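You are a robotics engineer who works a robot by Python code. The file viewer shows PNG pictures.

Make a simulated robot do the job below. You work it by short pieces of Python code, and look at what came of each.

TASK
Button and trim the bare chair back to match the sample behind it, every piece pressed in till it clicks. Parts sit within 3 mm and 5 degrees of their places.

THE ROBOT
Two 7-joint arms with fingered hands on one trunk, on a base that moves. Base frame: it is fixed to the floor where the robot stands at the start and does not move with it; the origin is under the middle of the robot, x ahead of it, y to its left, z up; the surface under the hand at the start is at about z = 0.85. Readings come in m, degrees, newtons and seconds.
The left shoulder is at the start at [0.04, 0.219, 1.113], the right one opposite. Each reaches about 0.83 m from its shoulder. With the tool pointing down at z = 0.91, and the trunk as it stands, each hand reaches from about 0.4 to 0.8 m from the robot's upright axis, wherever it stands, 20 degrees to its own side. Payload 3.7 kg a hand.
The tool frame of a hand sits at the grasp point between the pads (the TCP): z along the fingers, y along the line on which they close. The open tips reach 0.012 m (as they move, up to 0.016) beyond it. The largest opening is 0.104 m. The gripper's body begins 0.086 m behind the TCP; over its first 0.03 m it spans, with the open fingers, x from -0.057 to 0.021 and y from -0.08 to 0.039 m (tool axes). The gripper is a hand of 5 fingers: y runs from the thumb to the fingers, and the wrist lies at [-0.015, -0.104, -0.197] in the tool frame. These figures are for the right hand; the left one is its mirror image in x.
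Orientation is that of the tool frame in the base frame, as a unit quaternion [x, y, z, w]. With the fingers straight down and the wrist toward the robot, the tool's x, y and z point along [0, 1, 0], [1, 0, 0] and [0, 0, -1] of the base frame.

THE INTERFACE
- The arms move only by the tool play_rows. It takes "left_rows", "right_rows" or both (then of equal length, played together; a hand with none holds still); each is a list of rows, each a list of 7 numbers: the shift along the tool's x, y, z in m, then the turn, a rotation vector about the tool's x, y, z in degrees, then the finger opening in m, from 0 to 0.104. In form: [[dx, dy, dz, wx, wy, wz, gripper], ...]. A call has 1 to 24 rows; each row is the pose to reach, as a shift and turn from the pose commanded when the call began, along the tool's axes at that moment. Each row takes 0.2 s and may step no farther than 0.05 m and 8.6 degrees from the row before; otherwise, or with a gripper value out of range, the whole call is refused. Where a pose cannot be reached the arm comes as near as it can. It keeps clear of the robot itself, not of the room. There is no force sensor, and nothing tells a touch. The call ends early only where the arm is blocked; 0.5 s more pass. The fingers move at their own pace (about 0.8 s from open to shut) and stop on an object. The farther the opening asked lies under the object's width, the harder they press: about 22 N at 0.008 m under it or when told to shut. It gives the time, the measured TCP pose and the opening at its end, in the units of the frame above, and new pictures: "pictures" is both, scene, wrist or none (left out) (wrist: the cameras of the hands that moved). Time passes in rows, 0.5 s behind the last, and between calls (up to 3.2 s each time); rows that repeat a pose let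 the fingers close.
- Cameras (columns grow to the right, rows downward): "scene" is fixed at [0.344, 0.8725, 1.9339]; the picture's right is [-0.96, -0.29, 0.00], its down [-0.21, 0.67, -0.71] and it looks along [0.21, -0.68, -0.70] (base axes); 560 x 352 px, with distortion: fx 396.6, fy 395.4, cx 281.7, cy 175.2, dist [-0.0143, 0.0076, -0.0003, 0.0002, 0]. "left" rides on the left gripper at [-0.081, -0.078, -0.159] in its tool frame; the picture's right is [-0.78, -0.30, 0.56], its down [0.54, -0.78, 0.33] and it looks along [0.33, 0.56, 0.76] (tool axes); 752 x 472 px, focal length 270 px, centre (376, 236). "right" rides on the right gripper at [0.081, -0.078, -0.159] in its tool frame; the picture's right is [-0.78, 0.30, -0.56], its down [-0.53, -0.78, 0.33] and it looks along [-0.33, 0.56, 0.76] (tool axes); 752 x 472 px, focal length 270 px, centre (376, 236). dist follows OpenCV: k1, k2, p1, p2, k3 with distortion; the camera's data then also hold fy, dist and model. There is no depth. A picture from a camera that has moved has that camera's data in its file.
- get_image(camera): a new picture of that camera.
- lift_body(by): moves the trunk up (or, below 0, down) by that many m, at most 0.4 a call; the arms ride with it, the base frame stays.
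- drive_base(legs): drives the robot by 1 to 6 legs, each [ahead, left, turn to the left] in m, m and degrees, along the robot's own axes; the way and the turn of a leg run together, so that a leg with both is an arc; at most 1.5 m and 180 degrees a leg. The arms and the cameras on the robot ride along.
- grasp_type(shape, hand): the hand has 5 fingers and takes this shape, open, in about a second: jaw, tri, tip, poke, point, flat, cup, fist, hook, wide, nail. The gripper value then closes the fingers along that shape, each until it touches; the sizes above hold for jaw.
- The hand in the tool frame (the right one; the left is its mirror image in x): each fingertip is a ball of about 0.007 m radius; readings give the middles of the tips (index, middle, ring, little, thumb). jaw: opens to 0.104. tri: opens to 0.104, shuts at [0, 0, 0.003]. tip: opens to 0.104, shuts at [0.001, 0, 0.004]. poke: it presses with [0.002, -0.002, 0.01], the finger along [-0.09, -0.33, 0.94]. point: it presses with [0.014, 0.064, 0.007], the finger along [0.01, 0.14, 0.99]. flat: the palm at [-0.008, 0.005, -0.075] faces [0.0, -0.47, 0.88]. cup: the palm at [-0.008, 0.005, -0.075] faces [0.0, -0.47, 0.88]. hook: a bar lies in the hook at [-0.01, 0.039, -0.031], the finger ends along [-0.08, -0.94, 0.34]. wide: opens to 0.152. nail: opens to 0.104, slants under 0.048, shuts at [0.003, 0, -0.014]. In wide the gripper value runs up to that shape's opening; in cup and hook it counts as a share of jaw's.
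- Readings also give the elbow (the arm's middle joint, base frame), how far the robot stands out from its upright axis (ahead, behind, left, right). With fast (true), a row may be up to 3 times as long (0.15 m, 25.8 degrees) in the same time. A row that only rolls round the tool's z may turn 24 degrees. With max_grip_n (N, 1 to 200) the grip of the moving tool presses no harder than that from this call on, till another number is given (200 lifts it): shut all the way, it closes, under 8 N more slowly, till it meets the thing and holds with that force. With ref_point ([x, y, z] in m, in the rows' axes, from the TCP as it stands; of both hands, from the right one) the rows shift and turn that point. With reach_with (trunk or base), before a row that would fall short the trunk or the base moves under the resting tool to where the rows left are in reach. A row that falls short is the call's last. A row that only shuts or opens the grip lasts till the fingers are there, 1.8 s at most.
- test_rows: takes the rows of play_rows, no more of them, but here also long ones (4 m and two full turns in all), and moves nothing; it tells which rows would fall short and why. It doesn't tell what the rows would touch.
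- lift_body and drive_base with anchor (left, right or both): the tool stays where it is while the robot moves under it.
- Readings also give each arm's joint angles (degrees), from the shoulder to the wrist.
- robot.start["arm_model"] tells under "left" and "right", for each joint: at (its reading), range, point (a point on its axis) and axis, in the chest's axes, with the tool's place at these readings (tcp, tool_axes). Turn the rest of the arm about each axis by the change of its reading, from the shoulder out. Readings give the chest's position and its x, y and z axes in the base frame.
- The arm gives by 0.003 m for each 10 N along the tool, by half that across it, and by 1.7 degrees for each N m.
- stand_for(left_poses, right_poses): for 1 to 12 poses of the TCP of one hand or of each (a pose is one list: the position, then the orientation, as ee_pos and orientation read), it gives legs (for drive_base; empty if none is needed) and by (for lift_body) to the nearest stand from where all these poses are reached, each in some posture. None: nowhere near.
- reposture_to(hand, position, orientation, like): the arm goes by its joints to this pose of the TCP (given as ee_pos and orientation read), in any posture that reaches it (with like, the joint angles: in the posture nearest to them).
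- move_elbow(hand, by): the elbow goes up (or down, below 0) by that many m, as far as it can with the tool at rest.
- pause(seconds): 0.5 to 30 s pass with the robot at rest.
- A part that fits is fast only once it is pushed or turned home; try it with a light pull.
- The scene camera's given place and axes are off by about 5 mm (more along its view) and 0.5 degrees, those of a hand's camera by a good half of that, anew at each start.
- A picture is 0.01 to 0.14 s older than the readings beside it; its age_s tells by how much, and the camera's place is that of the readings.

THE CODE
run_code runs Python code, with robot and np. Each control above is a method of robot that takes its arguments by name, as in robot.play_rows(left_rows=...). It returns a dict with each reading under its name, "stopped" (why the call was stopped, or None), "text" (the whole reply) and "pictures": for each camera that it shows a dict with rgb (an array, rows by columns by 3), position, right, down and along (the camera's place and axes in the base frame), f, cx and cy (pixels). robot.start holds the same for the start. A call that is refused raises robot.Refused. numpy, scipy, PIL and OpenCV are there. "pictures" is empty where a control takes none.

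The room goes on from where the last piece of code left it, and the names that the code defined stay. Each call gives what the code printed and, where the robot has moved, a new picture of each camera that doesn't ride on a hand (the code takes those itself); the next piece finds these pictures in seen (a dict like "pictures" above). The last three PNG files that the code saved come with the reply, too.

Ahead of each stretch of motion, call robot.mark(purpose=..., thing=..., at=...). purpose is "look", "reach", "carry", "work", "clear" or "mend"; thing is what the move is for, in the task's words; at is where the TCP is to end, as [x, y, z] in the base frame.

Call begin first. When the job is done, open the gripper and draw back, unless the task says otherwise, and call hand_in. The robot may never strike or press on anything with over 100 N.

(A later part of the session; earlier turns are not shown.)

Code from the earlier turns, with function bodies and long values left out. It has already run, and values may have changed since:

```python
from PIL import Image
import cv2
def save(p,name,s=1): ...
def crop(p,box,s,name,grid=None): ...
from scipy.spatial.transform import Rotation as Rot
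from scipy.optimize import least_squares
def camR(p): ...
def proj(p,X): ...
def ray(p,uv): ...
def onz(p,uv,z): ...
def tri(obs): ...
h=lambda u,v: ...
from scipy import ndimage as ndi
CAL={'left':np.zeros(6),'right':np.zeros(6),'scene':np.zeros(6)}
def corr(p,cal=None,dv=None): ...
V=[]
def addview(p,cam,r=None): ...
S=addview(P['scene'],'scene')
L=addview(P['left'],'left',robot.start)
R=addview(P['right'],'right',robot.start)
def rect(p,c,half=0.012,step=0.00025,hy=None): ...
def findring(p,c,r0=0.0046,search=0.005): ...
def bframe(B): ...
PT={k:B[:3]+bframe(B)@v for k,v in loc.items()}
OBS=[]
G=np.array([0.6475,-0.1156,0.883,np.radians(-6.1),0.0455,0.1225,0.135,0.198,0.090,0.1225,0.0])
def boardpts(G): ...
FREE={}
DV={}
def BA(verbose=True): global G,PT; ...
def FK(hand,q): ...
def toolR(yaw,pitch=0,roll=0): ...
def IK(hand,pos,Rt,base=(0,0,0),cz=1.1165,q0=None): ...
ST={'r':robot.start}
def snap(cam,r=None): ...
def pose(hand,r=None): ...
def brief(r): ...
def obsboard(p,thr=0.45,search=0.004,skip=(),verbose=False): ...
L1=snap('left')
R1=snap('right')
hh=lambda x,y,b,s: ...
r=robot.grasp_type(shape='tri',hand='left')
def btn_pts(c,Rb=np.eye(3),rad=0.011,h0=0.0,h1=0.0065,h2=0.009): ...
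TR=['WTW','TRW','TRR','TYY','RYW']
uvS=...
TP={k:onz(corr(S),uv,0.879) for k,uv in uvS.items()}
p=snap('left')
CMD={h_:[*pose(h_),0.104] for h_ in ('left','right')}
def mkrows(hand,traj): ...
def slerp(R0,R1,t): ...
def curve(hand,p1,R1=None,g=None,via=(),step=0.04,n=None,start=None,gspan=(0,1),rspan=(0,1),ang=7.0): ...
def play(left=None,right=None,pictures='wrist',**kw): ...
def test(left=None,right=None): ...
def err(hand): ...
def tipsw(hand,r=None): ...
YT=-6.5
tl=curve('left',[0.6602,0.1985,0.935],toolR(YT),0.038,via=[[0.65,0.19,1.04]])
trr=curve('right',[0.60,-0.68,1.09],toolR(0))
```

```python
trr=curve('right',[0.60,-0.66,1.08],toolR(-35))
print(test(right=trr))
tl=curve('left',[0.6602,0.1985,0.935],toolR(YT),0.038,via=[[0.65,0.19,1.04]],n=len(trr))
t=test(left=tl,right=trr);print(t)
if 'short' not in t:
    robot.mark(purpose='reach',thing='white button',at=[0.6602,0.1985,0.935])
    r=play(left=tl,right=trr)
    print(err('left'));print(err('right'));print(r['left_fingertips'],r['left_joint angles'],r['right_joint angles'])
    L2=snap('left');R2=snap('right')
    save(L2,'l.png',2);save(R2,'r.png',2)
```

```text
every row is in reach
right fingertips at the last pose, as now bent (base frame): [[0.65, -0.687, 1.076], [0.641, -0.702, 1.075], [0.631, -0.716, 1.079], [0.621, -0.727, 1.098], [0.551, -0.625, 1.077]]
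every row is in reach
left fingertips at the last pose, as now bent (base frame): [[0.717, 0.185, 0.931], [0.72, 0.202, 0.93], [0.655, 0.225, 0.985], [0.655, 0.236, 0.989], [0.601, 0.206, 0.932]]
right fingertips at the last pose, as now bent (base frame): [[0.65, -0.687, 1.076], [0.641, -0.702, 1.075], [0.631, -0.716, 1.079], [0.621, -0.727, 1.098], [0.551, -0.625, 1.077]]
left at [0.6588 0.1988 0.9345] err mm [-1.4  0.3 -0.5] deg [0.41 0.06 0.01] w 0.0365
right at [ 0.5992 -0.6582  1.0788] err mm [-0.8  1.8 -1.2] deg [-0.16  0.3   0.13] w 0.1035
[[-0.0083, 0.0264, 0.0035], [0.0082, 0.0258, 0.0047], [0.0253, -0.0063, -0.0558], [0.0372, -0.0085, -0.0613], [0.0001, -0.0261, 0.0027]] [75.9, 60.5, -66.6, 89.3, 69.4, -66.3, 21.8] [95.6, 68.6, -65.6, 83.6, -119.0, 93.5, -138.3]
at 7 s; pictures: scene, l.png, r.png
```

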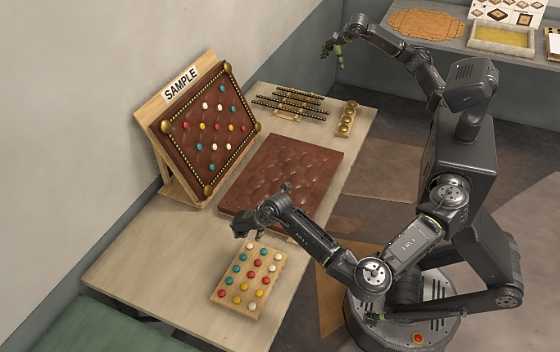

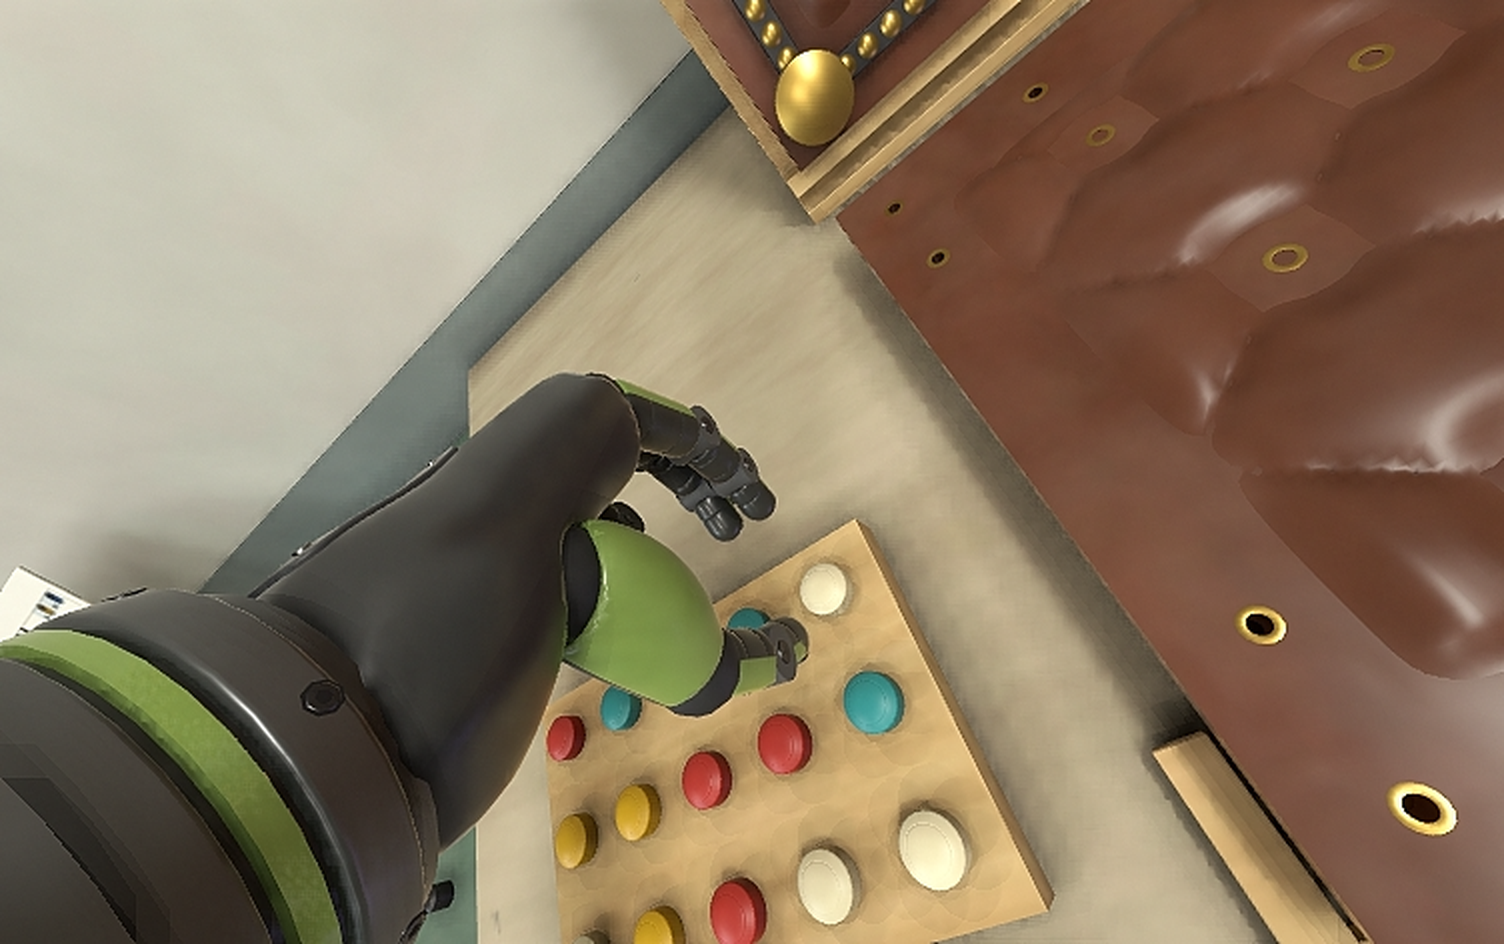

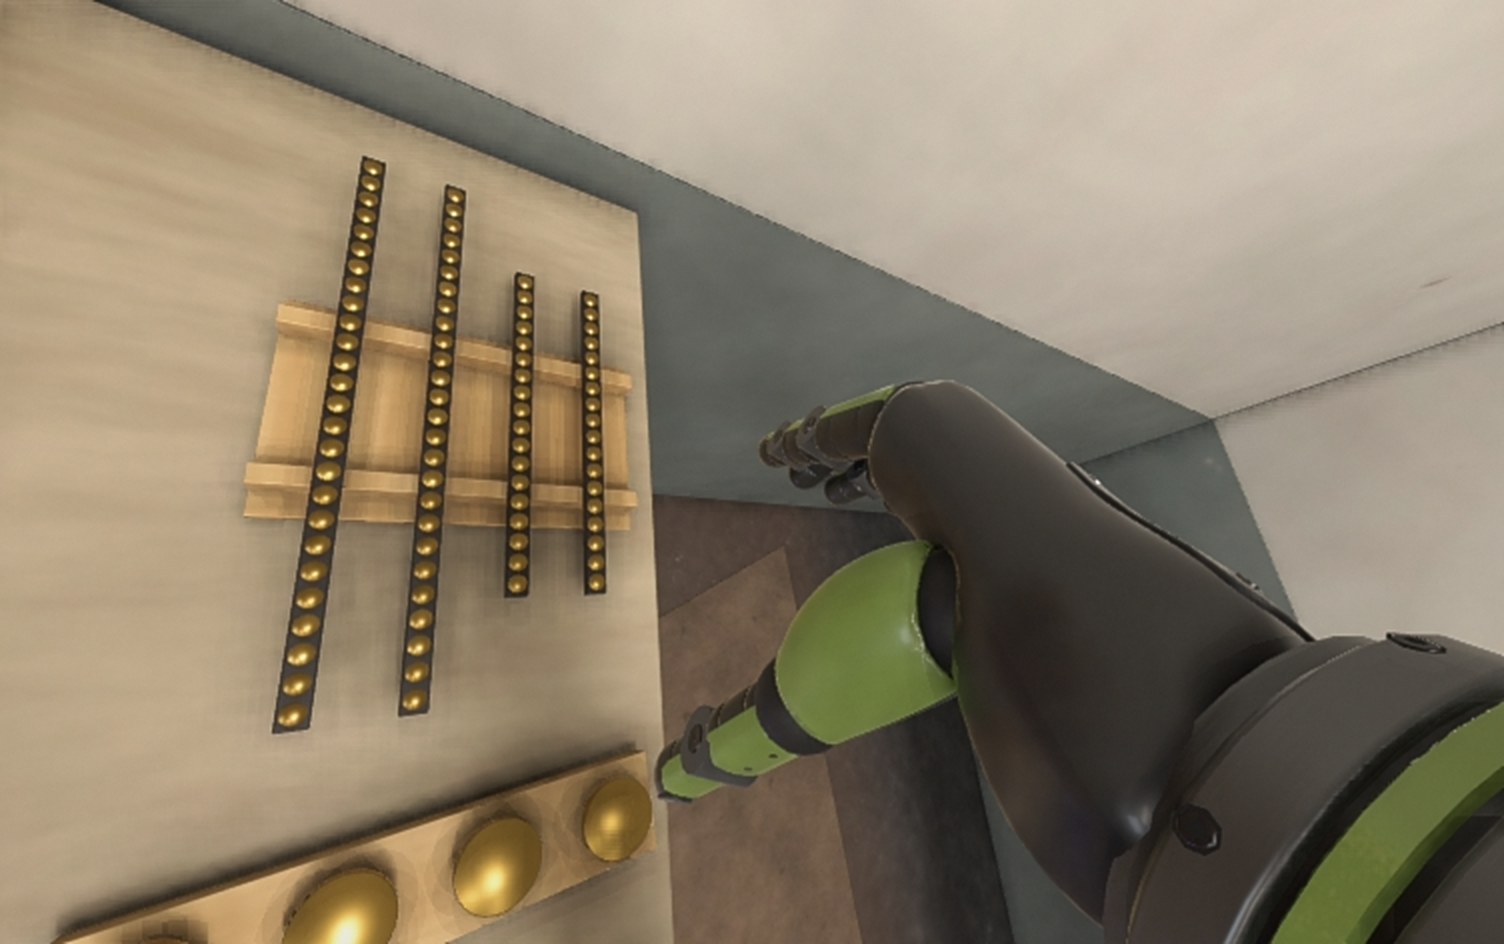

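```python
print(obsboard(L2,verbose=True));BA()
from scipy.spatial import ConvexHull
def sil(p,pts,n=60):
    uv=proj(p,pts);hl=uv[ConvexHull(uv).vertices];c=hl.mean(0)
    a=np.linspace(0,2*np.pi,n,endpoint=False);N=np.c_[np.cos(a),np.sin(a)]
    d=hl@N.T;w=np.exp((d-d.max(0))/0.02);w/=w.sum(0)
    return w.T@hl,N
def lab(p):
    if 'lab' not in p: p['lab']=cv2.cvtColor(p['rgb'].astype(np.float32)/255,cv2.COLOR_RGB2LAB)
    return p['lab']
def edges(p,E,N,w=2.5):
    t=np.arange(-w-1,w+1.01,0.25);xy=E[:,None]+t[None,:,None]*N[:,None]
    im=lab(V[p['id']]);v=np.stack([ndi.map_coordinates(im[...,c],[xy[...,1],xy[...,0]],order=1,mode='nearest') for c in range(3)],-1)
    g=np.linalg.norm(ndi.gaussian_filter1d(v,2,axis=1,order=1),axis=2)*4
    g=g[:,4:-4];t=t[4:-4];gw=g*np.exp(-0.5*(t/(w*0.9))**2)
    i=gw.argmax(1);m=(np.abs(t[None]-t[i][:,None])<=0.76)*g**3
    tt=(m*t).sum(1)/m.sum(1)
    return E+tt[:,None]*N,g[np.arange(len(i)),i]
def draw(p,ptsets,box,s,name,dots=()):
    from PIL import ImageDraw
    im=Image.fromarray(p['rgb']).crop(box);im=im.resize((im.width*s,im.height*s),Image.BICUBIC);d=ImageDraw.Draw(im)
    T=lambda uv:(np.array(uv)-box[:2]+.5)*s
    for pts in ptsets:
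        uv=proj(p,pts);hl=T(uv[ConvexHull(uv).vertices]);d.line([tuple(x) for x in np.vstack([hl,hl[:1]])],fill=(0,255,255))
    for X in dots:
        x,y=T(proj(p,X)[0]);d.ellipse([x-2,y-2,x+2,y+2],fill=(255,0,255))
    if name: im.save(name)
    return im
def ball(c,r=0.007):
    v=np.random.RandomState(0).normal(size=(600,3));return c+r*v/np.linalg.norm(v,axis=1)[:,None]
def traypts(T):
    Rb=bframe(T);return {(i,j):T[:3]+Rb@np.array([-j*T[4],i*T[5],0]) for i in range(5) for j in range(3)}
T=np.array([0.6602,0.1985,0.872,np.radians(-6.4),0.05,0.045]);SH=np.array([0.011,0.0065,0.009])
use=[(L2,k) for k in [(0,0),(0,1),(0,2),(1,1),(1,2),(2,1),(3,1)]]+[(L,k) for k in [(0,0),(0,1),(0,2),(1,0),(1,1),(2,0)]]+[(L1,k) for k in [(0,1),(0,2),(1,1),(1,2),(2,0),(2,1),(2,2),(3,0),(3,1),(3,2),(4,0),(4,1)]]+[(R,k) for k in [(0,0),(0,1),(1,0)]]
cv_=lambda p:corr(p,dv=DV.get(p['id']))
for it in range(4):
    tp=traypts(T);ob=[]
    for p,k in use:
        q=cv_(p);E,N=sil(q,btn_pts(tp[k],rad=SH[0],h1=SH[1],h2=SH[2]),24);e,g=edges(q,E,N,3 if it<2 else 1.5);ob.append((q,k,e,N,g))
    def res(x):
        tp=traypts(x[:6]);return np.concatenate([((sil(q,btn_pts(tp[k],rad=x[6],h1=x[7],h2=x[8]),24)[0]-e)*N).sum(1)*np.minimum(g/15,1) for q,k,e,N,g in ob])
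    s=least_squares(res,np.r_[T,SH],loss='soft_l1',f_scale=0.3,x_scale=0.001,max_nfev=8);T,SH=s.x[:6],s.x[6:]
    print(T,np.degrees(T[3]),SH,np.sqrt((s.fun**2).mean()))
TP=traypts(T)
draw(cv_(L2),[btn_pts(TP[k],rad=SH[0],h1=SH[1],h2=SH[2]) for k in TP]+[ball(x) for x in tipsw('left')[[0,1,4]]],(320,210,500,460),5,'a.png');
```

```text
b00 [-0.6  3.4] 0.71
b10 [0.2 4. ] 0.75
b20 [0.4 3.2] 0.77
cNL [2.2 1.8] 0.77
sL_n [1.4 1.8] 0.77
cFL [-1.6  2.6] 0.74
sL_f [-1.   2.4] 0.77
sF_l [-1.2  3.6] 0.77
7
G [ 0.6416 -0.1161  0.8882] -6.594311690683534 [ 0.0453  0.1206  0.1358  0.1959  0.0906  0.1206 -0.    ] sd [2.1189 2.0464 2.4681]
left [ 1.5158  0.771  -3.2541] [-0.1358  0.3226  0.3713] sd [2.1109 2.0597 2.2753]
right [ 1.2594 -1.9531  3.0897] [-0.3051  0.0314  0.1744] sd [2.1475 2.1426 2.2637]
scene [-0.2366  2.7783 -1.8386] [-0.26   -0.1694 -0.1774] sd [4.6201 4.44   4.2318]
{1: 0.09, 2: 0.1, 0: 0.21, 3: 0.11, 4: 0.13, 6: 0.13}
[ 0.6632  0.1997  0.8693 -0.1141  0.0503  0.045 ] -6.535176749648894 [0.0113 0.0063 0.0092] 1.028420518805915
[ 0.6637  0.2002  0.8669 -0.1167  0.0504  0.0451] -6.687953576307863 [0.0112 0.0082 0.0095] 0.9311125932191618
[ 0.6638  0.2002  0.8666 -0.1146  0.0503  0.0451] -6.563854567833275 [0.0113 0.0085 0.0095] 0.3470768435724571
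[ 0.6636  0.2001  0.8667 -0.1156  0.0503  0.0451] -6.623891214027888 [0.0113 0.0085 0.0095] 0.31259556952583106
at 7 s; pictures: a.png
```

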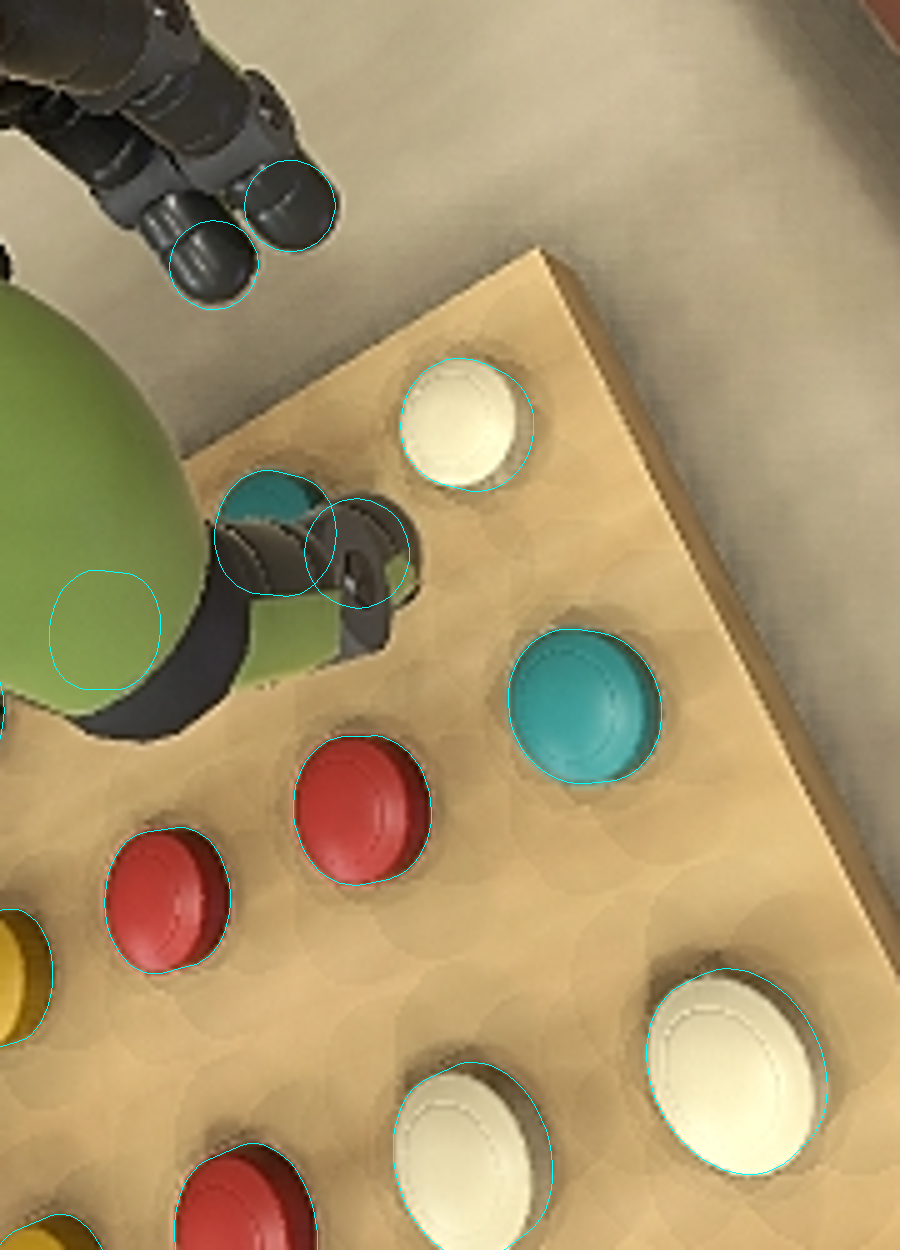

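```python
G0=np.array([0.045,0.12,0.135,0.195,0.09,0.12])
def BA(verbose=True,sv=(0.0004,.08)):
    global G,PT
    vids=sorted({o[0] for o in OBS if V[o[0]]['cam']!='scene'});fk=list(FREE)
    x0=np.r_[G,CAL['left'],CAL['right'],CAL['scene'],np.concatenate([DV.get(v,np.zeros(6)) for v in vids]),np.concatenate([FREE[k] for k in fk]) if fk else []]
    byv={}
    for v,k,uv in OBS: byv.setdefault(v,[]).append((k,uv))
    def unpack(x):
        g=x[:11];cal={'left':x[11:17],'right':x[17:23],'scene':x[23:29]}
        dv={v:x[29+6*i:35+6*i] for i,v in enumerate(vids)};o=29+6*len(vids)
        pts=boardpts(g);pts.update({k:x[o+3*i:o+3*i+3] for i,k in enumerate(fk)})
        return g,cal,dv,pts
    def res(x,det=False):
        g,cal,dv,pts=unpack(x);r=[];d={}
        for v,l in byv.items():
            p=corr(V[v],cal[V[v]['cam']],dv.get(v))
            e=proj(p,np.array([pts[k] for k,_ in l]))-np.array([u for _,u in l]);d[v]=e
            r.append(e.ravel()/(0.4 if V[v]['cam']=='scene' else 0.2))
        if det:return d
        sg=np.r_[[0.003]*3,[np.radians(.3)]*3]
        r+= [cal['left']/sg,cal['right']/sg,cal['scene']/(sg*1.8)]
        for v in vids: r.append(dv[v]/np.r_[[sv[0]]*3,[np.radians(sv[1])]*3])
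        r.append([g[10]/0.002]);r.append((g[4:10]-G0)/0.0001)
        for cam,X,uv,s_ in TIPOBS:
            p=corr(V[cam],cal[V[cam]['cam']]);r.append((proj(p,X)[0]-uv)/s_)
        return np.concatenate(r)
    s=least_squares(res,x0,x_scale=0.001,loss='soft_l1',f_scale=2.5,max_nfev=15)
    G,cal,dv,PT=unpack(s.x);CAL.update(cal);DV.update(dv)
    for k in fk: FREE[k]=PT[k]
    if verbose:
        cov=np.linalg.pinv(s.jac.T@s.jac);sd=np.sqrt(np.diag(cov))
        print('G',G[:3],np.degrees(G[3]),G[4:],'sd',sd[:3]*1000)
        for i,c in enumerate(cal): print(c,cal[c][:3]*1000,np.degrees(cal[c][3:]),'sd',sd[11+6*i:14+6*i]*1000)
        print({v:round(float(np.sqrt((e**2).mean())),2) for v,e in res(s.x,True).items()})
tw=tipsw('left');bx=(320,210)
TIPOBS=[(L2['id'],tw[0],hh(294,206,bx,5),1.0),(L2['id'],tw[1],hh(215,261,bx,5),1.0),(L2['id'],tw[4],hh(364,550,bx,5),2.0)]
BA()
print({k:(v*np.r_[[1000]*3,[57.3]*3]).round(2) for k,v in DV.items()})
def fittray(use,iters=3,shape=True):
    global T,SH,TP
    for it in range(iters):
        tp=traypts(T);ob=[]
        for p,k in use:
            q=cv_(p);E,N=sil(q,btn_pts(tp[k],rad=SH[0],h1=SH[1],h2=SH[2]),24);e,g=edges(q,E,N,3 if it<1 else 1.5);ob.append((q,k,e,N,g))
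        def res(x):
            tp=traypts(x[:6]);return np.concatenate([((sil(q,btn_pts(tp[k],rad=x[6],h1=x[7],h2=x[8]),24)[0]-e)*N).sum(1)*np.minimum(g/15,1) for q,k,e,N,g in ob])
        s=least_squares(res,np.r_[T,SH],loss='soft_l1',f_scale=0.3,x_scale=0.001,max_nfev=8);T,SH=s.x[:6],s.x[6:]
    print(T,np.degrees(T[3]),SH,np.sqrt((s.fun**2).mean()));TP=traypts(T)
fittray(use,4)
print('tray corner',*tri([(cv_(R),hh(915,473,(0,0),7)),(cv_(L),h(846,492)),(cv_(L2),hh(540,249,bx,5))]))
print('tray corner',*tri([(cv_(R),hh(73,793,(0,0),7)),(cv_(L1),hh(1060,816,(270,345),9)),(cv_(L2),h(1048,909))]))
Rt=toolR(YT,2);print(Rt[:,1],(np.array(r['left_fingertips'])@Rt.T)[[0,1,4]])
```

```text
G [ 0.6406 -0.115   0.8904] -6.57639727368518 [0.0451 0.12   0.1351 0.195  0.0901 0.12   0.    ] sd [1.2039 0.9466 1.6997]
left [ 0.8276  0.7686 -3.5038] [-0.1898  0.3808  0.3852] sd [0.5753 0.6342 2.0759]
right [ 0.7029 -3.1195  2.7533] [-0.3294 -0.0244  0.149 ] sd [1.5069 0.9894 1.6711]
scene [-0.3154  1.7307  0.9603] [-0.2754 -0.1362 -0.2027] sd [4.579 4.271 3.805]
{1: 0.08, 2: 0.1, 0: 0.21, 3: 0.1, 4: 0.13, 6: 0.11}
{1: array([-0.17,  0.19,  0.2 , -0.05, -0.07,  0.04]), 2: array([ 0.02, -0.12, -0.35,  0.01, -0.02,  0.04]), 3: array([ 0.34, -0.01,  0.8 , -0.01,  0.02, -0.03]), 4: array([-0.01,  0.07,  0.41, -0.04,  0.02, -0.03]), 6: array([-0.12, -0.18, -1.78,  0.04,  0.08,  0.02])}
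[ 0.6624  0.1996  0.869  -0.1157  0.05    0.0449] -6.6265909421146505 [0.0112 0.0084 0.0095] 0.3055822641373614
tray corner [0.6823 0.1705 0.8701] [array([-0. ,  0.1]), array([-0.6, -0.1]), array([ 1. , -0.1])]
tray corner [0.5357 0.1891 0.8684] [array([ 0.1, -0.5]), array([0.6, 0.1]), array([-0.6,  0.4])]
[ 0.993  -0.1131 -0.0349] [[ 0.0252 -0.0112 -0.0044]
 [ 0.0264  0.0052 -0.0056]
 [-0.026   0.0031 -0.0018]]
at 7 s; pictures: none, as the robot has not moved
```

```python
def off(hand): return pose(hand)[0]-CMD[hand][0]
RB=toolR(YT,-2)
robot.mark(purpose='reach',thing='white button',at=[0.662,0.2,0.88])
tgt=TP[(0,0)]+[0,0,0.0125]
r=play(left=curve('left',tgt-off('left'),RB,0.038,step=0.02))
print(err('left'),r['left_fingertips']);print(tipsw('left')[[0,1,4]])
L3=snap('left');print(obsboard(L3,verbose=True));BA();print(DV[L3['id']]*np.r_[[1000]*3,[57.3]*3])
draw(cv_(L3),[btn_pts(TP[k],rad=SH[0],h1=SH[1],h2=SH[2]) for k in TP]+[ball(x) for x in tipsw('left')[[0,1,4]]],(320,210,480,400),7,'a.png');
```

```text
left at [0.6648 0.2005 0.8801] err mm [ 1.   1.2 -1.9] deg [ 0.35 -0.05  0.18] w 0.0366 [[-0.0083, 0.0264, 0.0035], [0.0082, 0.0258, 0.0047], [0.0253, -0.0063, -0.0558], [0.0372, -0.0085, -0.0613], [0.0001, -0.0261, 0.0027]]
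[[0.6902 0.1893 0.8775]
 [0.6915 0.2058 0.8764]
 [0.639  0.2035 0.8765]]
b20 [-0.4 -0.2] 0.8
sL_n [-0.6 -0. ] 0.79
cFL [ 0.  -0.2] 0.74
sL_f [-0.2 -0.2] 0.79
4
G [ 0.6407 -0.1148  0.8901] -6.541248562296617 [0.0451 0.12   0.1351 0.1949 0.0901 0.12   0.    ] sd [1.1704 0.8988 1.6417]
left [ 0.8081  0.7257 -3.0541] [-0.2241  0.3799  0.3607] sd [0.5645 0.6266 2.0064]
right [ 0.5796 -3.2041  2.9908] [-0.3107 -0.0324  0.1233] sd [1.4778 0.9609 1.6184]
scene [-0.2013  1.7895  0.9572] [-0.2822 -0.1469 -0.2318] sd [4.5779 4.2717 3.8045]
{1: 0.08, 2: 0.1, 0: 0.21, 3: 0.1, 4: 0.13, 6: 0.1, 8: 0.05}
[ 0.0168 -0.1726  0.2708 -0.014  -0.0044 -0.0102]
at 8 s; pictures: scene, a.png
```

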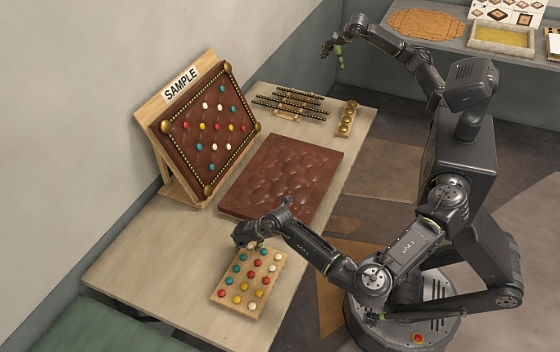

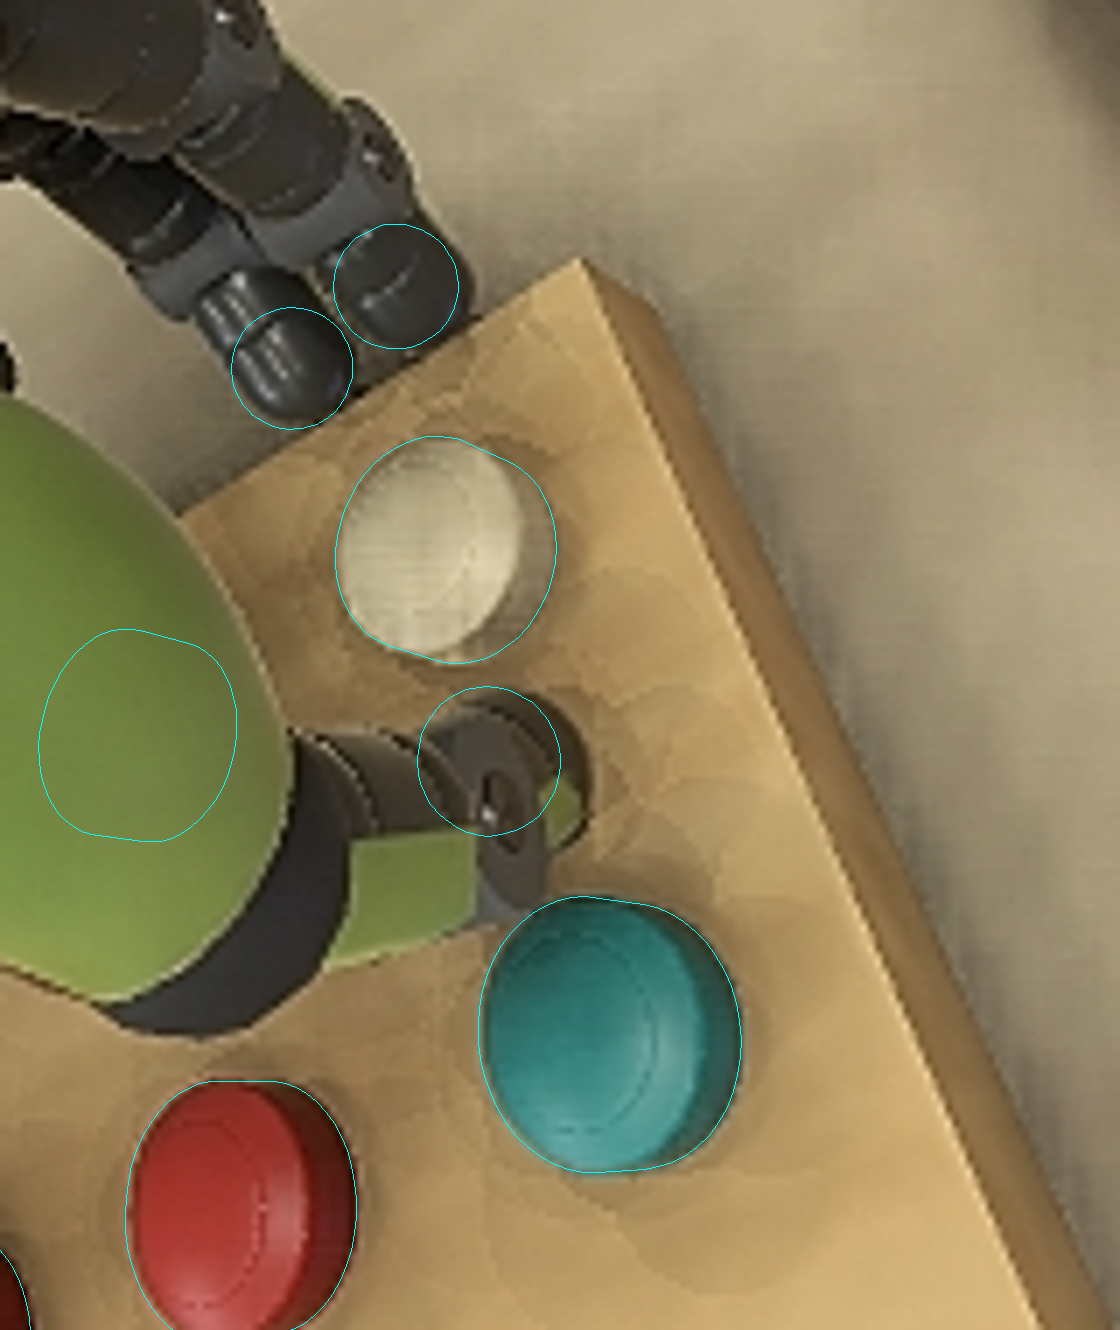

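```python
MOUNT={}
for p in (L,R):
    Rt_=Rot.from_quat(p['q']).as_matrix();MOUNT[p['cam']]=(Rt_.T@(p['position']-p['tcp']),camR(p)@Rt_)
print(MOUNT)
def ortho(M):
    u,s,vt=np.linalg.svd(M);return u@vt
def fresh(cam):
    p=addview(robot.get_image(camera=cam)['pictures'][cam],cam)
    if cam!='scene':
        t,M=MOUNT[cam];p['Rt']=ortho(camR(p).T@M);p['tcp']=p['position']-p['Rt']@t
    return p
p=fresh('left');print(p['tcp'],p['position']-L3['position'],L3['age_s'],p['age_s'])
print(obsboard(p,verbose=True))
print(robot.get_image(camera='left')['text'])
draw(cv_(p),[btn_pts(TP[k],rad=SH[0],h1=SH[1],h2=SH[2]) for k in TP]+[ball(x) for x in tipsw('left')[[0,1,4]]],(320,210,480,400),7,'a.png');
```

```text
{'left': (array([-0.0828, -0.0783, -0.1576]), array([[-0.7749, -0.2959,  0.5585],
       [ 0.5364, -0.7752,  0.3335],
       [ 0.3344,  0.558 ,  0.7595]])), 'right': (array([ 0.0812, -0.0791, -0.1576]), array([[-0.775 ,  0.2978, -0.5574],
       [-0.5364, -0.7764,  0.331 ],
       [-0.3342,  0.5556,  0.7614]]))}
[0.6634 0.2003 0.883 ] [0. 0. 0.] 0.037 0.037
b20 [-0.2 -0.2] 0.8
sL_n [-0.4  0.2] 0.79
cFL [-0.2 -0.2] 0.74
sL_f [-0.2 -0. ] 0.79
4
taken
at 8 s; pictures: a.png
```

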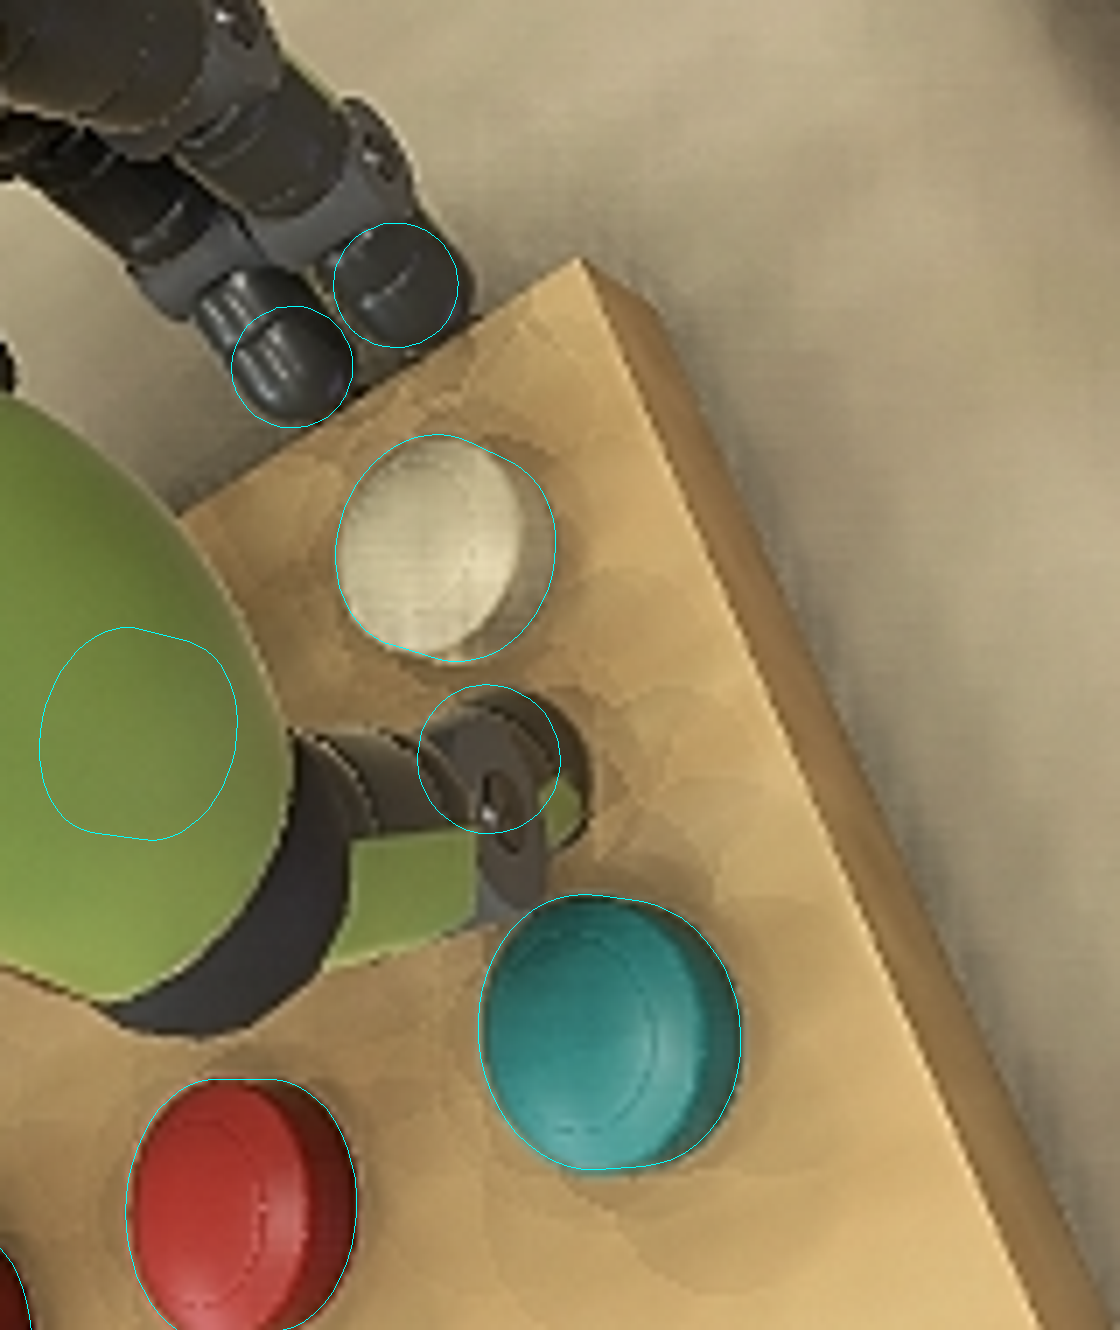

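```python
for p in V:
    if 'q' in p:
        Rt_=Rot.from_quat(p['q']).as_matrix();M=camR(p)@Rt_
        print(p['id'],p['cam'],Rt_.T@(p['position']-p['tcp']),M.ravel(), DV.get(p['id'],np.zeros(6))[:3]*1000)
print(CMD['left'][0],CMD['right'][0]); print(ST['r']['text'])
```

```text
1 left [-0.0828 -0.0783 -0.1576] [-0.7749 -0.2959  0.5585  0.5364 -0.7752  0.3335  0.3344  0.558   0.7595] [-0.188   0.2568  0.0446]
2 right [ 0.0812 -0.0791 -0.1576] [-0.775   0.2978 -0.5574 -0.5364 -0.7764  0.331  -0.3342  0.5556  0.7614] [ 0.024  -0.094  -0.3671]
3 left [-0.083  -0.0788 -0.1586] [-0.773  -0.2955  0.5615  0.5371 -0.7756  0.3312  0.3376  0.5576  0.7584] [0.3084 0.0049 0.6532]
4 right [ 0.0819 -0.0791 -0.1572] [-0.7748  0.2974 -0.5579 -0.5363 -0.7765  0.3309 -0.3348  0.5556  0.7611] [-0.0137  0.0413  0.4286]
5 left [-0.0831 -0.0787 -0.1586] [-0.7729 -0.2955  0.5615  0.537  -0.776   0.3308  0.3379  0.5572  0.7585] [0. 0. 0.]
6 left [-0.0803 -0.0758 -0.1574] [-0.7774 -0.2929  0.5566  0.532  -0.7783  0.3334  0.3355  0.5553  0.7609] [-0.1066 -0.0641 -2.058 ]
7 right [ 0.0794 -0.0782 -0.159 ] [-0.7763  0.295  -0.5569 -0.5339 -0.7774  0.3326 -0.3349  0.5556  0.7611] [0. 0. 0.]
8 left [-0.0826 -0.0793 -0.161 ] [-0.7769 -0.2973  0.5551  0.5355 -0.7755  0.3341  0.3312  0.5568  0.7617] [ 0.0168 -0.1726  0.2708]
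[0.6638 0.1993 0.882 ] [ 0.6  -0.66  1.08]
time_s: 7.9
left_ee_pos: [0.6648, 0.2005, 0.8801]
left_orientation: [0.745, 0.667, 0.014, 0.011]
left_gripper_width: 0.0366
left_shape: tri
left_fingertips: [[-0.0083, 0.0264, 0.0035], [0.0082, 0.0258, 0.0047], [0.0253, -0.0063, -0.0558], [0.0372, -0.0085, -0.0613], [0.0001, -0.0261, 0.0027]]
left_joint angles: [69.1, 61.0, -67.5, 89.6, 65.0, -57.3, 23.8]
left_elbow: [0.2802, 0.3391, 1.0576]
right_ee_pos: [0.5989, -0.6579, 1.0787]
right_orientation: [0.887, 0.462, -0.002, -0.001]
right_gripper_width: 0.1035
right_shape: jaw
right_fingertips: [[0.0063, 0.0577, 0.0028], [-0.0115, 0.059, 0.0038], [-0.0273, 0.0588, 0.0005], [-0.0432, 0.0572, -0.0181], [-0.0001, -0.0584, 0.0019]]
right_joint angles: [95.6, 68.6, -65.6, 83.7, -119.0, 93.6, -138.2]
right_elbow: [0.2523, -0.6542, 1.132]
left joints allow a turn about the tool's z of: [90.0, -140.0]
trunk travel left (down, up): [-0.35, 0.121]
robot x, y, heading: [0.0806, -0.1496, -0.1]
stands out: [0.648, 0.374, 0.556, 0.588]
chest position: [0.0825, -0.1507, 1.1124]
chest axes: [[1.0, 0.0002, -0.003], [-0.0002, 1.0, 0.0014], [0.003, -0.0014, 1.0]]
at 8 s; pictures: none, as the robot has not moved
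```

```python
Ms=[]
for p in V:
    if 'q' in p and p['id']!=5:
        M=camR(p)@Rot.from_quat(p['q']).as_matrix()
        if p['cam']=='right': M=np.diag([-1,1,1])@M@np.diag([-1,1,1])
        Ms.append(M)
Ml=ortho(np.mean(Ms,0));print(Ml)
MOUNT={'left':(np.array([-0.081,-0.078,-0.159]),Ml),'right':(np.array([0.081,-0.078,-0.159]),np.diag([-1,1,1])@Ml@np.diag([-1,1,1]))}
def toolof(p,dv=True):
    q=corr(p,np.zeros(6),DV.get(p['id']) if dv else None);t,M=MOUNT[p['cam']]
    Rt=ortho(camR(q).T@M);return q['position']-Rt@t,Rt
def tipsv(p,dv=True):
    t,Rt=toolof(p,dv);return p['tips']@Rt.T+t
tw=tipsv(L2,False)
TIPOBS=[(L2['id'],tw[0],hh(294,206,bx,5),0.7),(L2['id'],tw[1],hh(215,261,bx,5),0.7),(L2['id'],tw[4],hh(364,550,bx,5),2.0)]
OBS=[o for o in OBS if o[0]!=9]
BA(sv=(0.0008,0.1))
print({k:(v*np.r_[[1000]*3,[57.3]*3]).round(2) for k,v in DV.items()})
use2=use+[(L3,k) for k in [(0,1),(1,1),(2,1)]]
fittray(use2,3)
print(toolof(L2)[0],toolof(L3)[0],CMD['left'][0]);print(tipsv(L3))
draw(cv_(L3),[btn_pts(TP[k],rad=SH[0],h1=SH[1],h2=SH[2]) for k in TP]+[ball(x) for x in tipsv(L3)[[0,1,4]]],(340,230,430,350),9,'a.png');
draw(cv_(L2),[ball(x) for x in tipsv(L2)[[0,1,4]]],(340,230,430,350),9,'b.png');
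```

```text
[[-0.7755 -0.296   0.5577]
 [ 0.5354 -0.7764  0.3324]
 [ 0.3347  0.5564  0.7606]]
G [ 0.6416 -0.1149  0.8903] -6.511789849869026 [0.045  0.12   0.1351 0.1949 0.0901 0.12   0.    ] sd [1.3161 0.9248 1.6755]
left [ 0.5903 -0.0763 -2.829 ] [-0.2407  0.361   0.3435] sd [0.4902 0.5687 2.0643]
right [ 1.0421 -3.7331  3.4064] [-0.2889 -0.0406  0.1026] sd [1.5685 1.1276 1.7764]
scene [-0.3052  1.6053  1.1257] [-0.275  -0.1745 -0.2468] sd [4.589  4.2651 3.8084]
{1: 0.08, 2: 0.1, 0: 0.21, 3: 0.1, 4: 0.13, 6: 0.09, 8: 0.05}
{1: array([-0.13,  0.36,  0.11, -0.04, -0.05,  0.03]), 2: array([ 0.01, -0.23, -0.41, -0.  , -0.01,  0.04]), 3: array([ 0.33,  0.03,  0.8 , -0.  ,  0.03, -0.04]), 4: array([ 0.06, -0.01,  0.66, -0.03,  0.  , -0.02]), 6: array([-0.13, -0.1 , -2.11,  0.02,  0.06,  0.05]), 8: array([ 0.01, -0.1 ,  0.36, -0.02, -0.  , -0.01])}
[ 0.6633  0.1998  0.8685 -0.1148  0.0501  0.045 ] -6.576141516556772 [0.0113 0.0084 0.0095] 0.2979845383947936
[0.6597 0.1987 0.9345] [0.6635 0.1985 0.8815] [0.6638 0.1993 0.882 ]
[[0.6889 0.1873 0.8789]
 [0.6902 0.2037 0.8777]
 [0.6581 0.2244 0.9371]
 [0.6571 0.2365 0.9426]
 [0.6377 0.2015 0.8779]]
at 8 s; pictures: a.png, b.png
```

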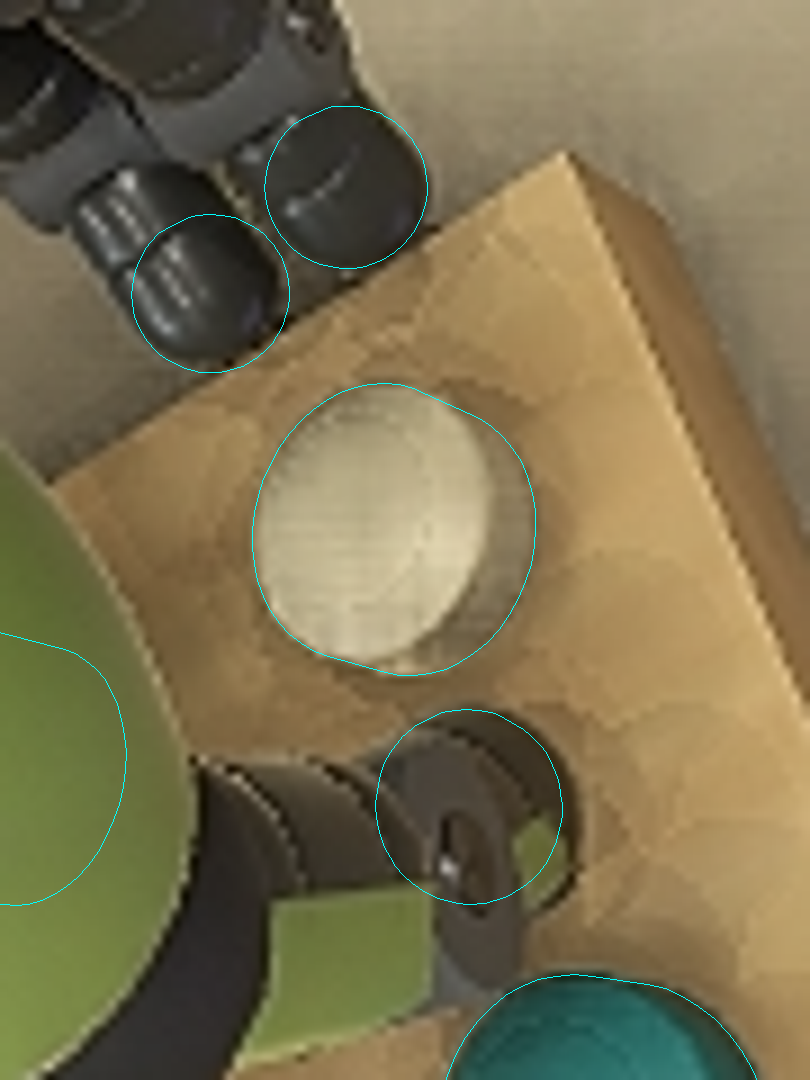

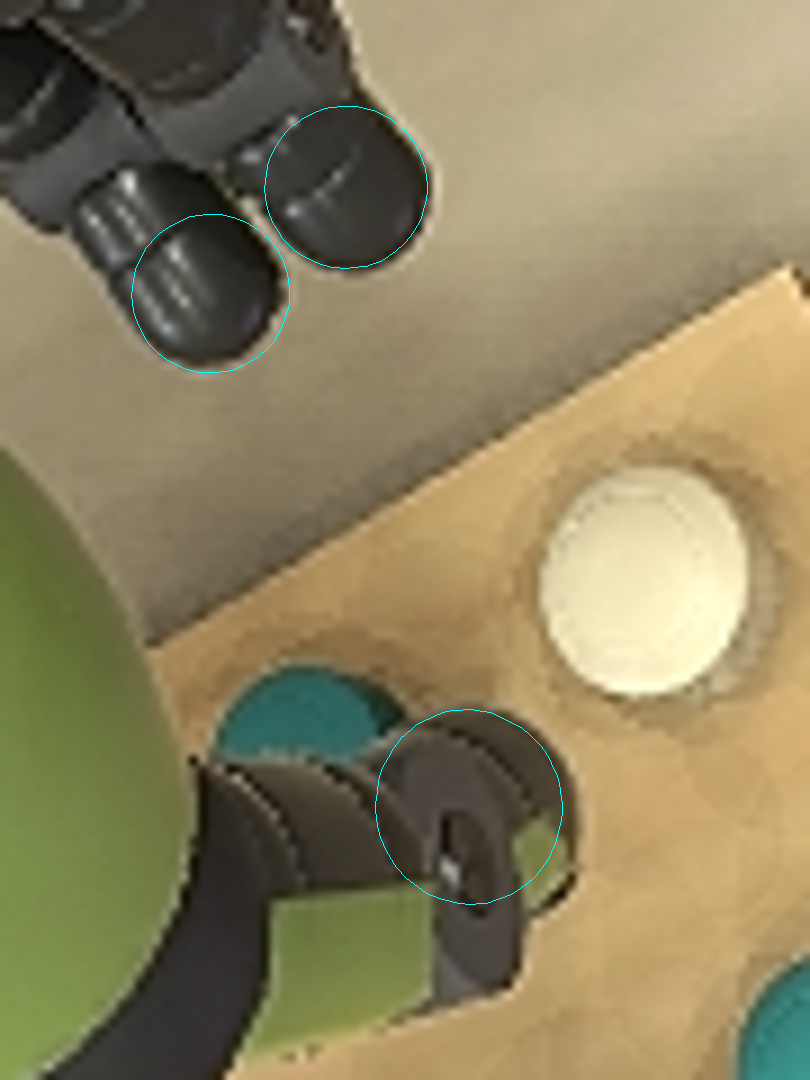

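```python
robot.mark(purpose='reach',thing='white button',at=[0.6633,0.2,0.88])
pg=np.array([0.6635,0.2002,0.8800])
r=play(left=[(pg,RB,0.034),(pg,RB,0.0)],max_grip_n=12)
print(err('left'),r['left_fingertips'])
L4=snap('left')
draw(cv_(L4),[btn_pts(TP[(0,0)],rad=SH[0],h1=SH[1],h2=SH[2])],(340,230,430,350),9,'a.png');
```

```text
left at [0.6637 0.2016 0.8796] err mm [ 0.2  1.4 -0.4] deg [ 0.18 -0.2   0.09] w 0.0205 [[-0.0084, 0.0157, 0.0026], [0.0092, 0.0149, 0.003], [0.0255, -0.007, -0.0624], [0.0355, -0.0069, -0.068], [-0.0011, -0.0161, 0.0023]]
at 10 s; pictures: scene, a.png
```

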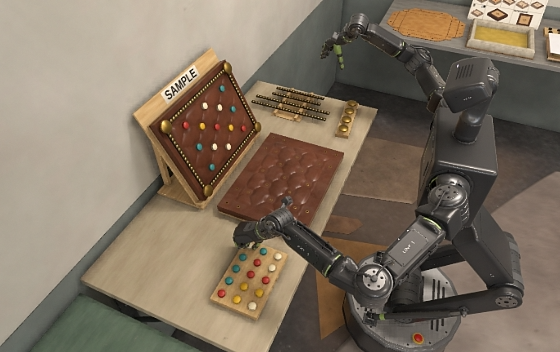

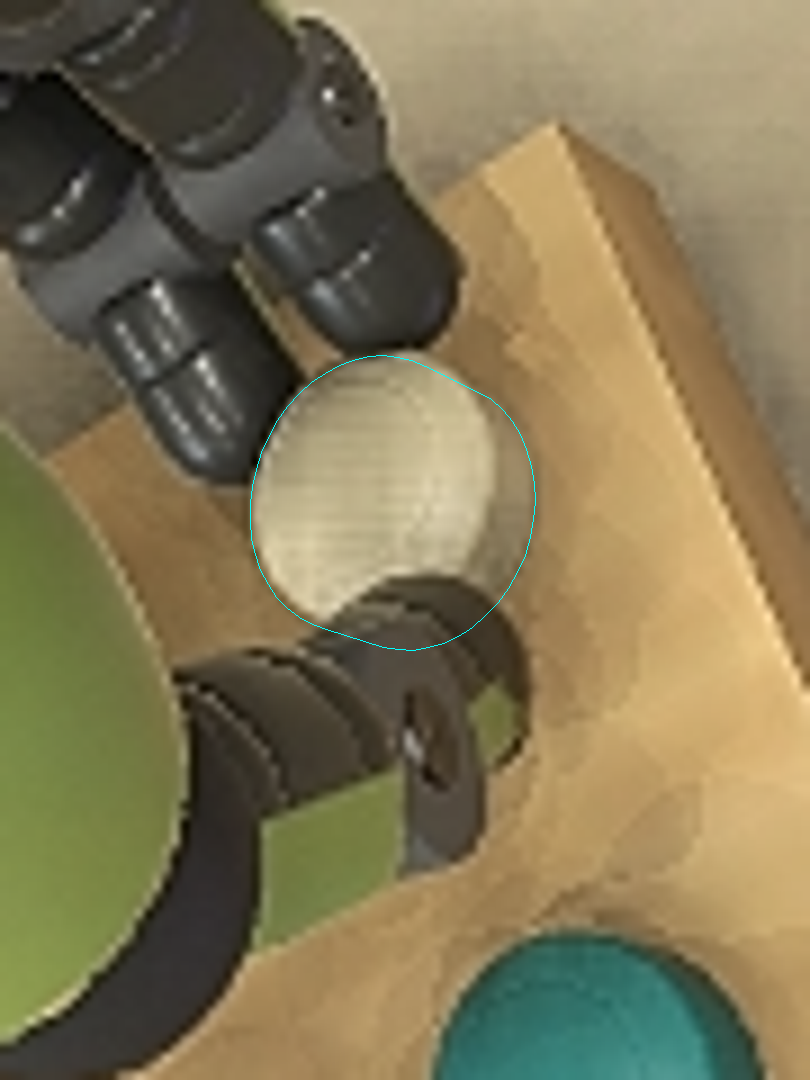

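```python
robot.mark(purpose='carry',thing='white button',at=[0.6635,0.2,0.925])
r=play(left=[(pg+[0,0,z],RB,0.0) for z in (0.004,0.012,0.022,0.034,0.045)])
print(err('left'),r['left_fingertips'])
L5=snap('left');print(obsboard(L5))
crop(L5,(340,230,450,350),9,'a.png',10)
Sx=snap('scene');crop(Sx,(220,205,290,270),12,'b.png',10)
```

```text
left at [0.6618 0.2017 0.924 ] err mm [-1.7  1.5 -1. ] deg [ 0.18 -0.2   0.09] w 0.0175 [[-0.0093, 0.0151, 0.0028], [0.0083, 0.0129, 0.004], [0.0257, -0.0034, -0.0666], [0.0372, -0.0056, -0.0697], [-0.0002, -0.016, 0.0024]]
8
at 12 s; pictures: scene, a.png, b.png
```

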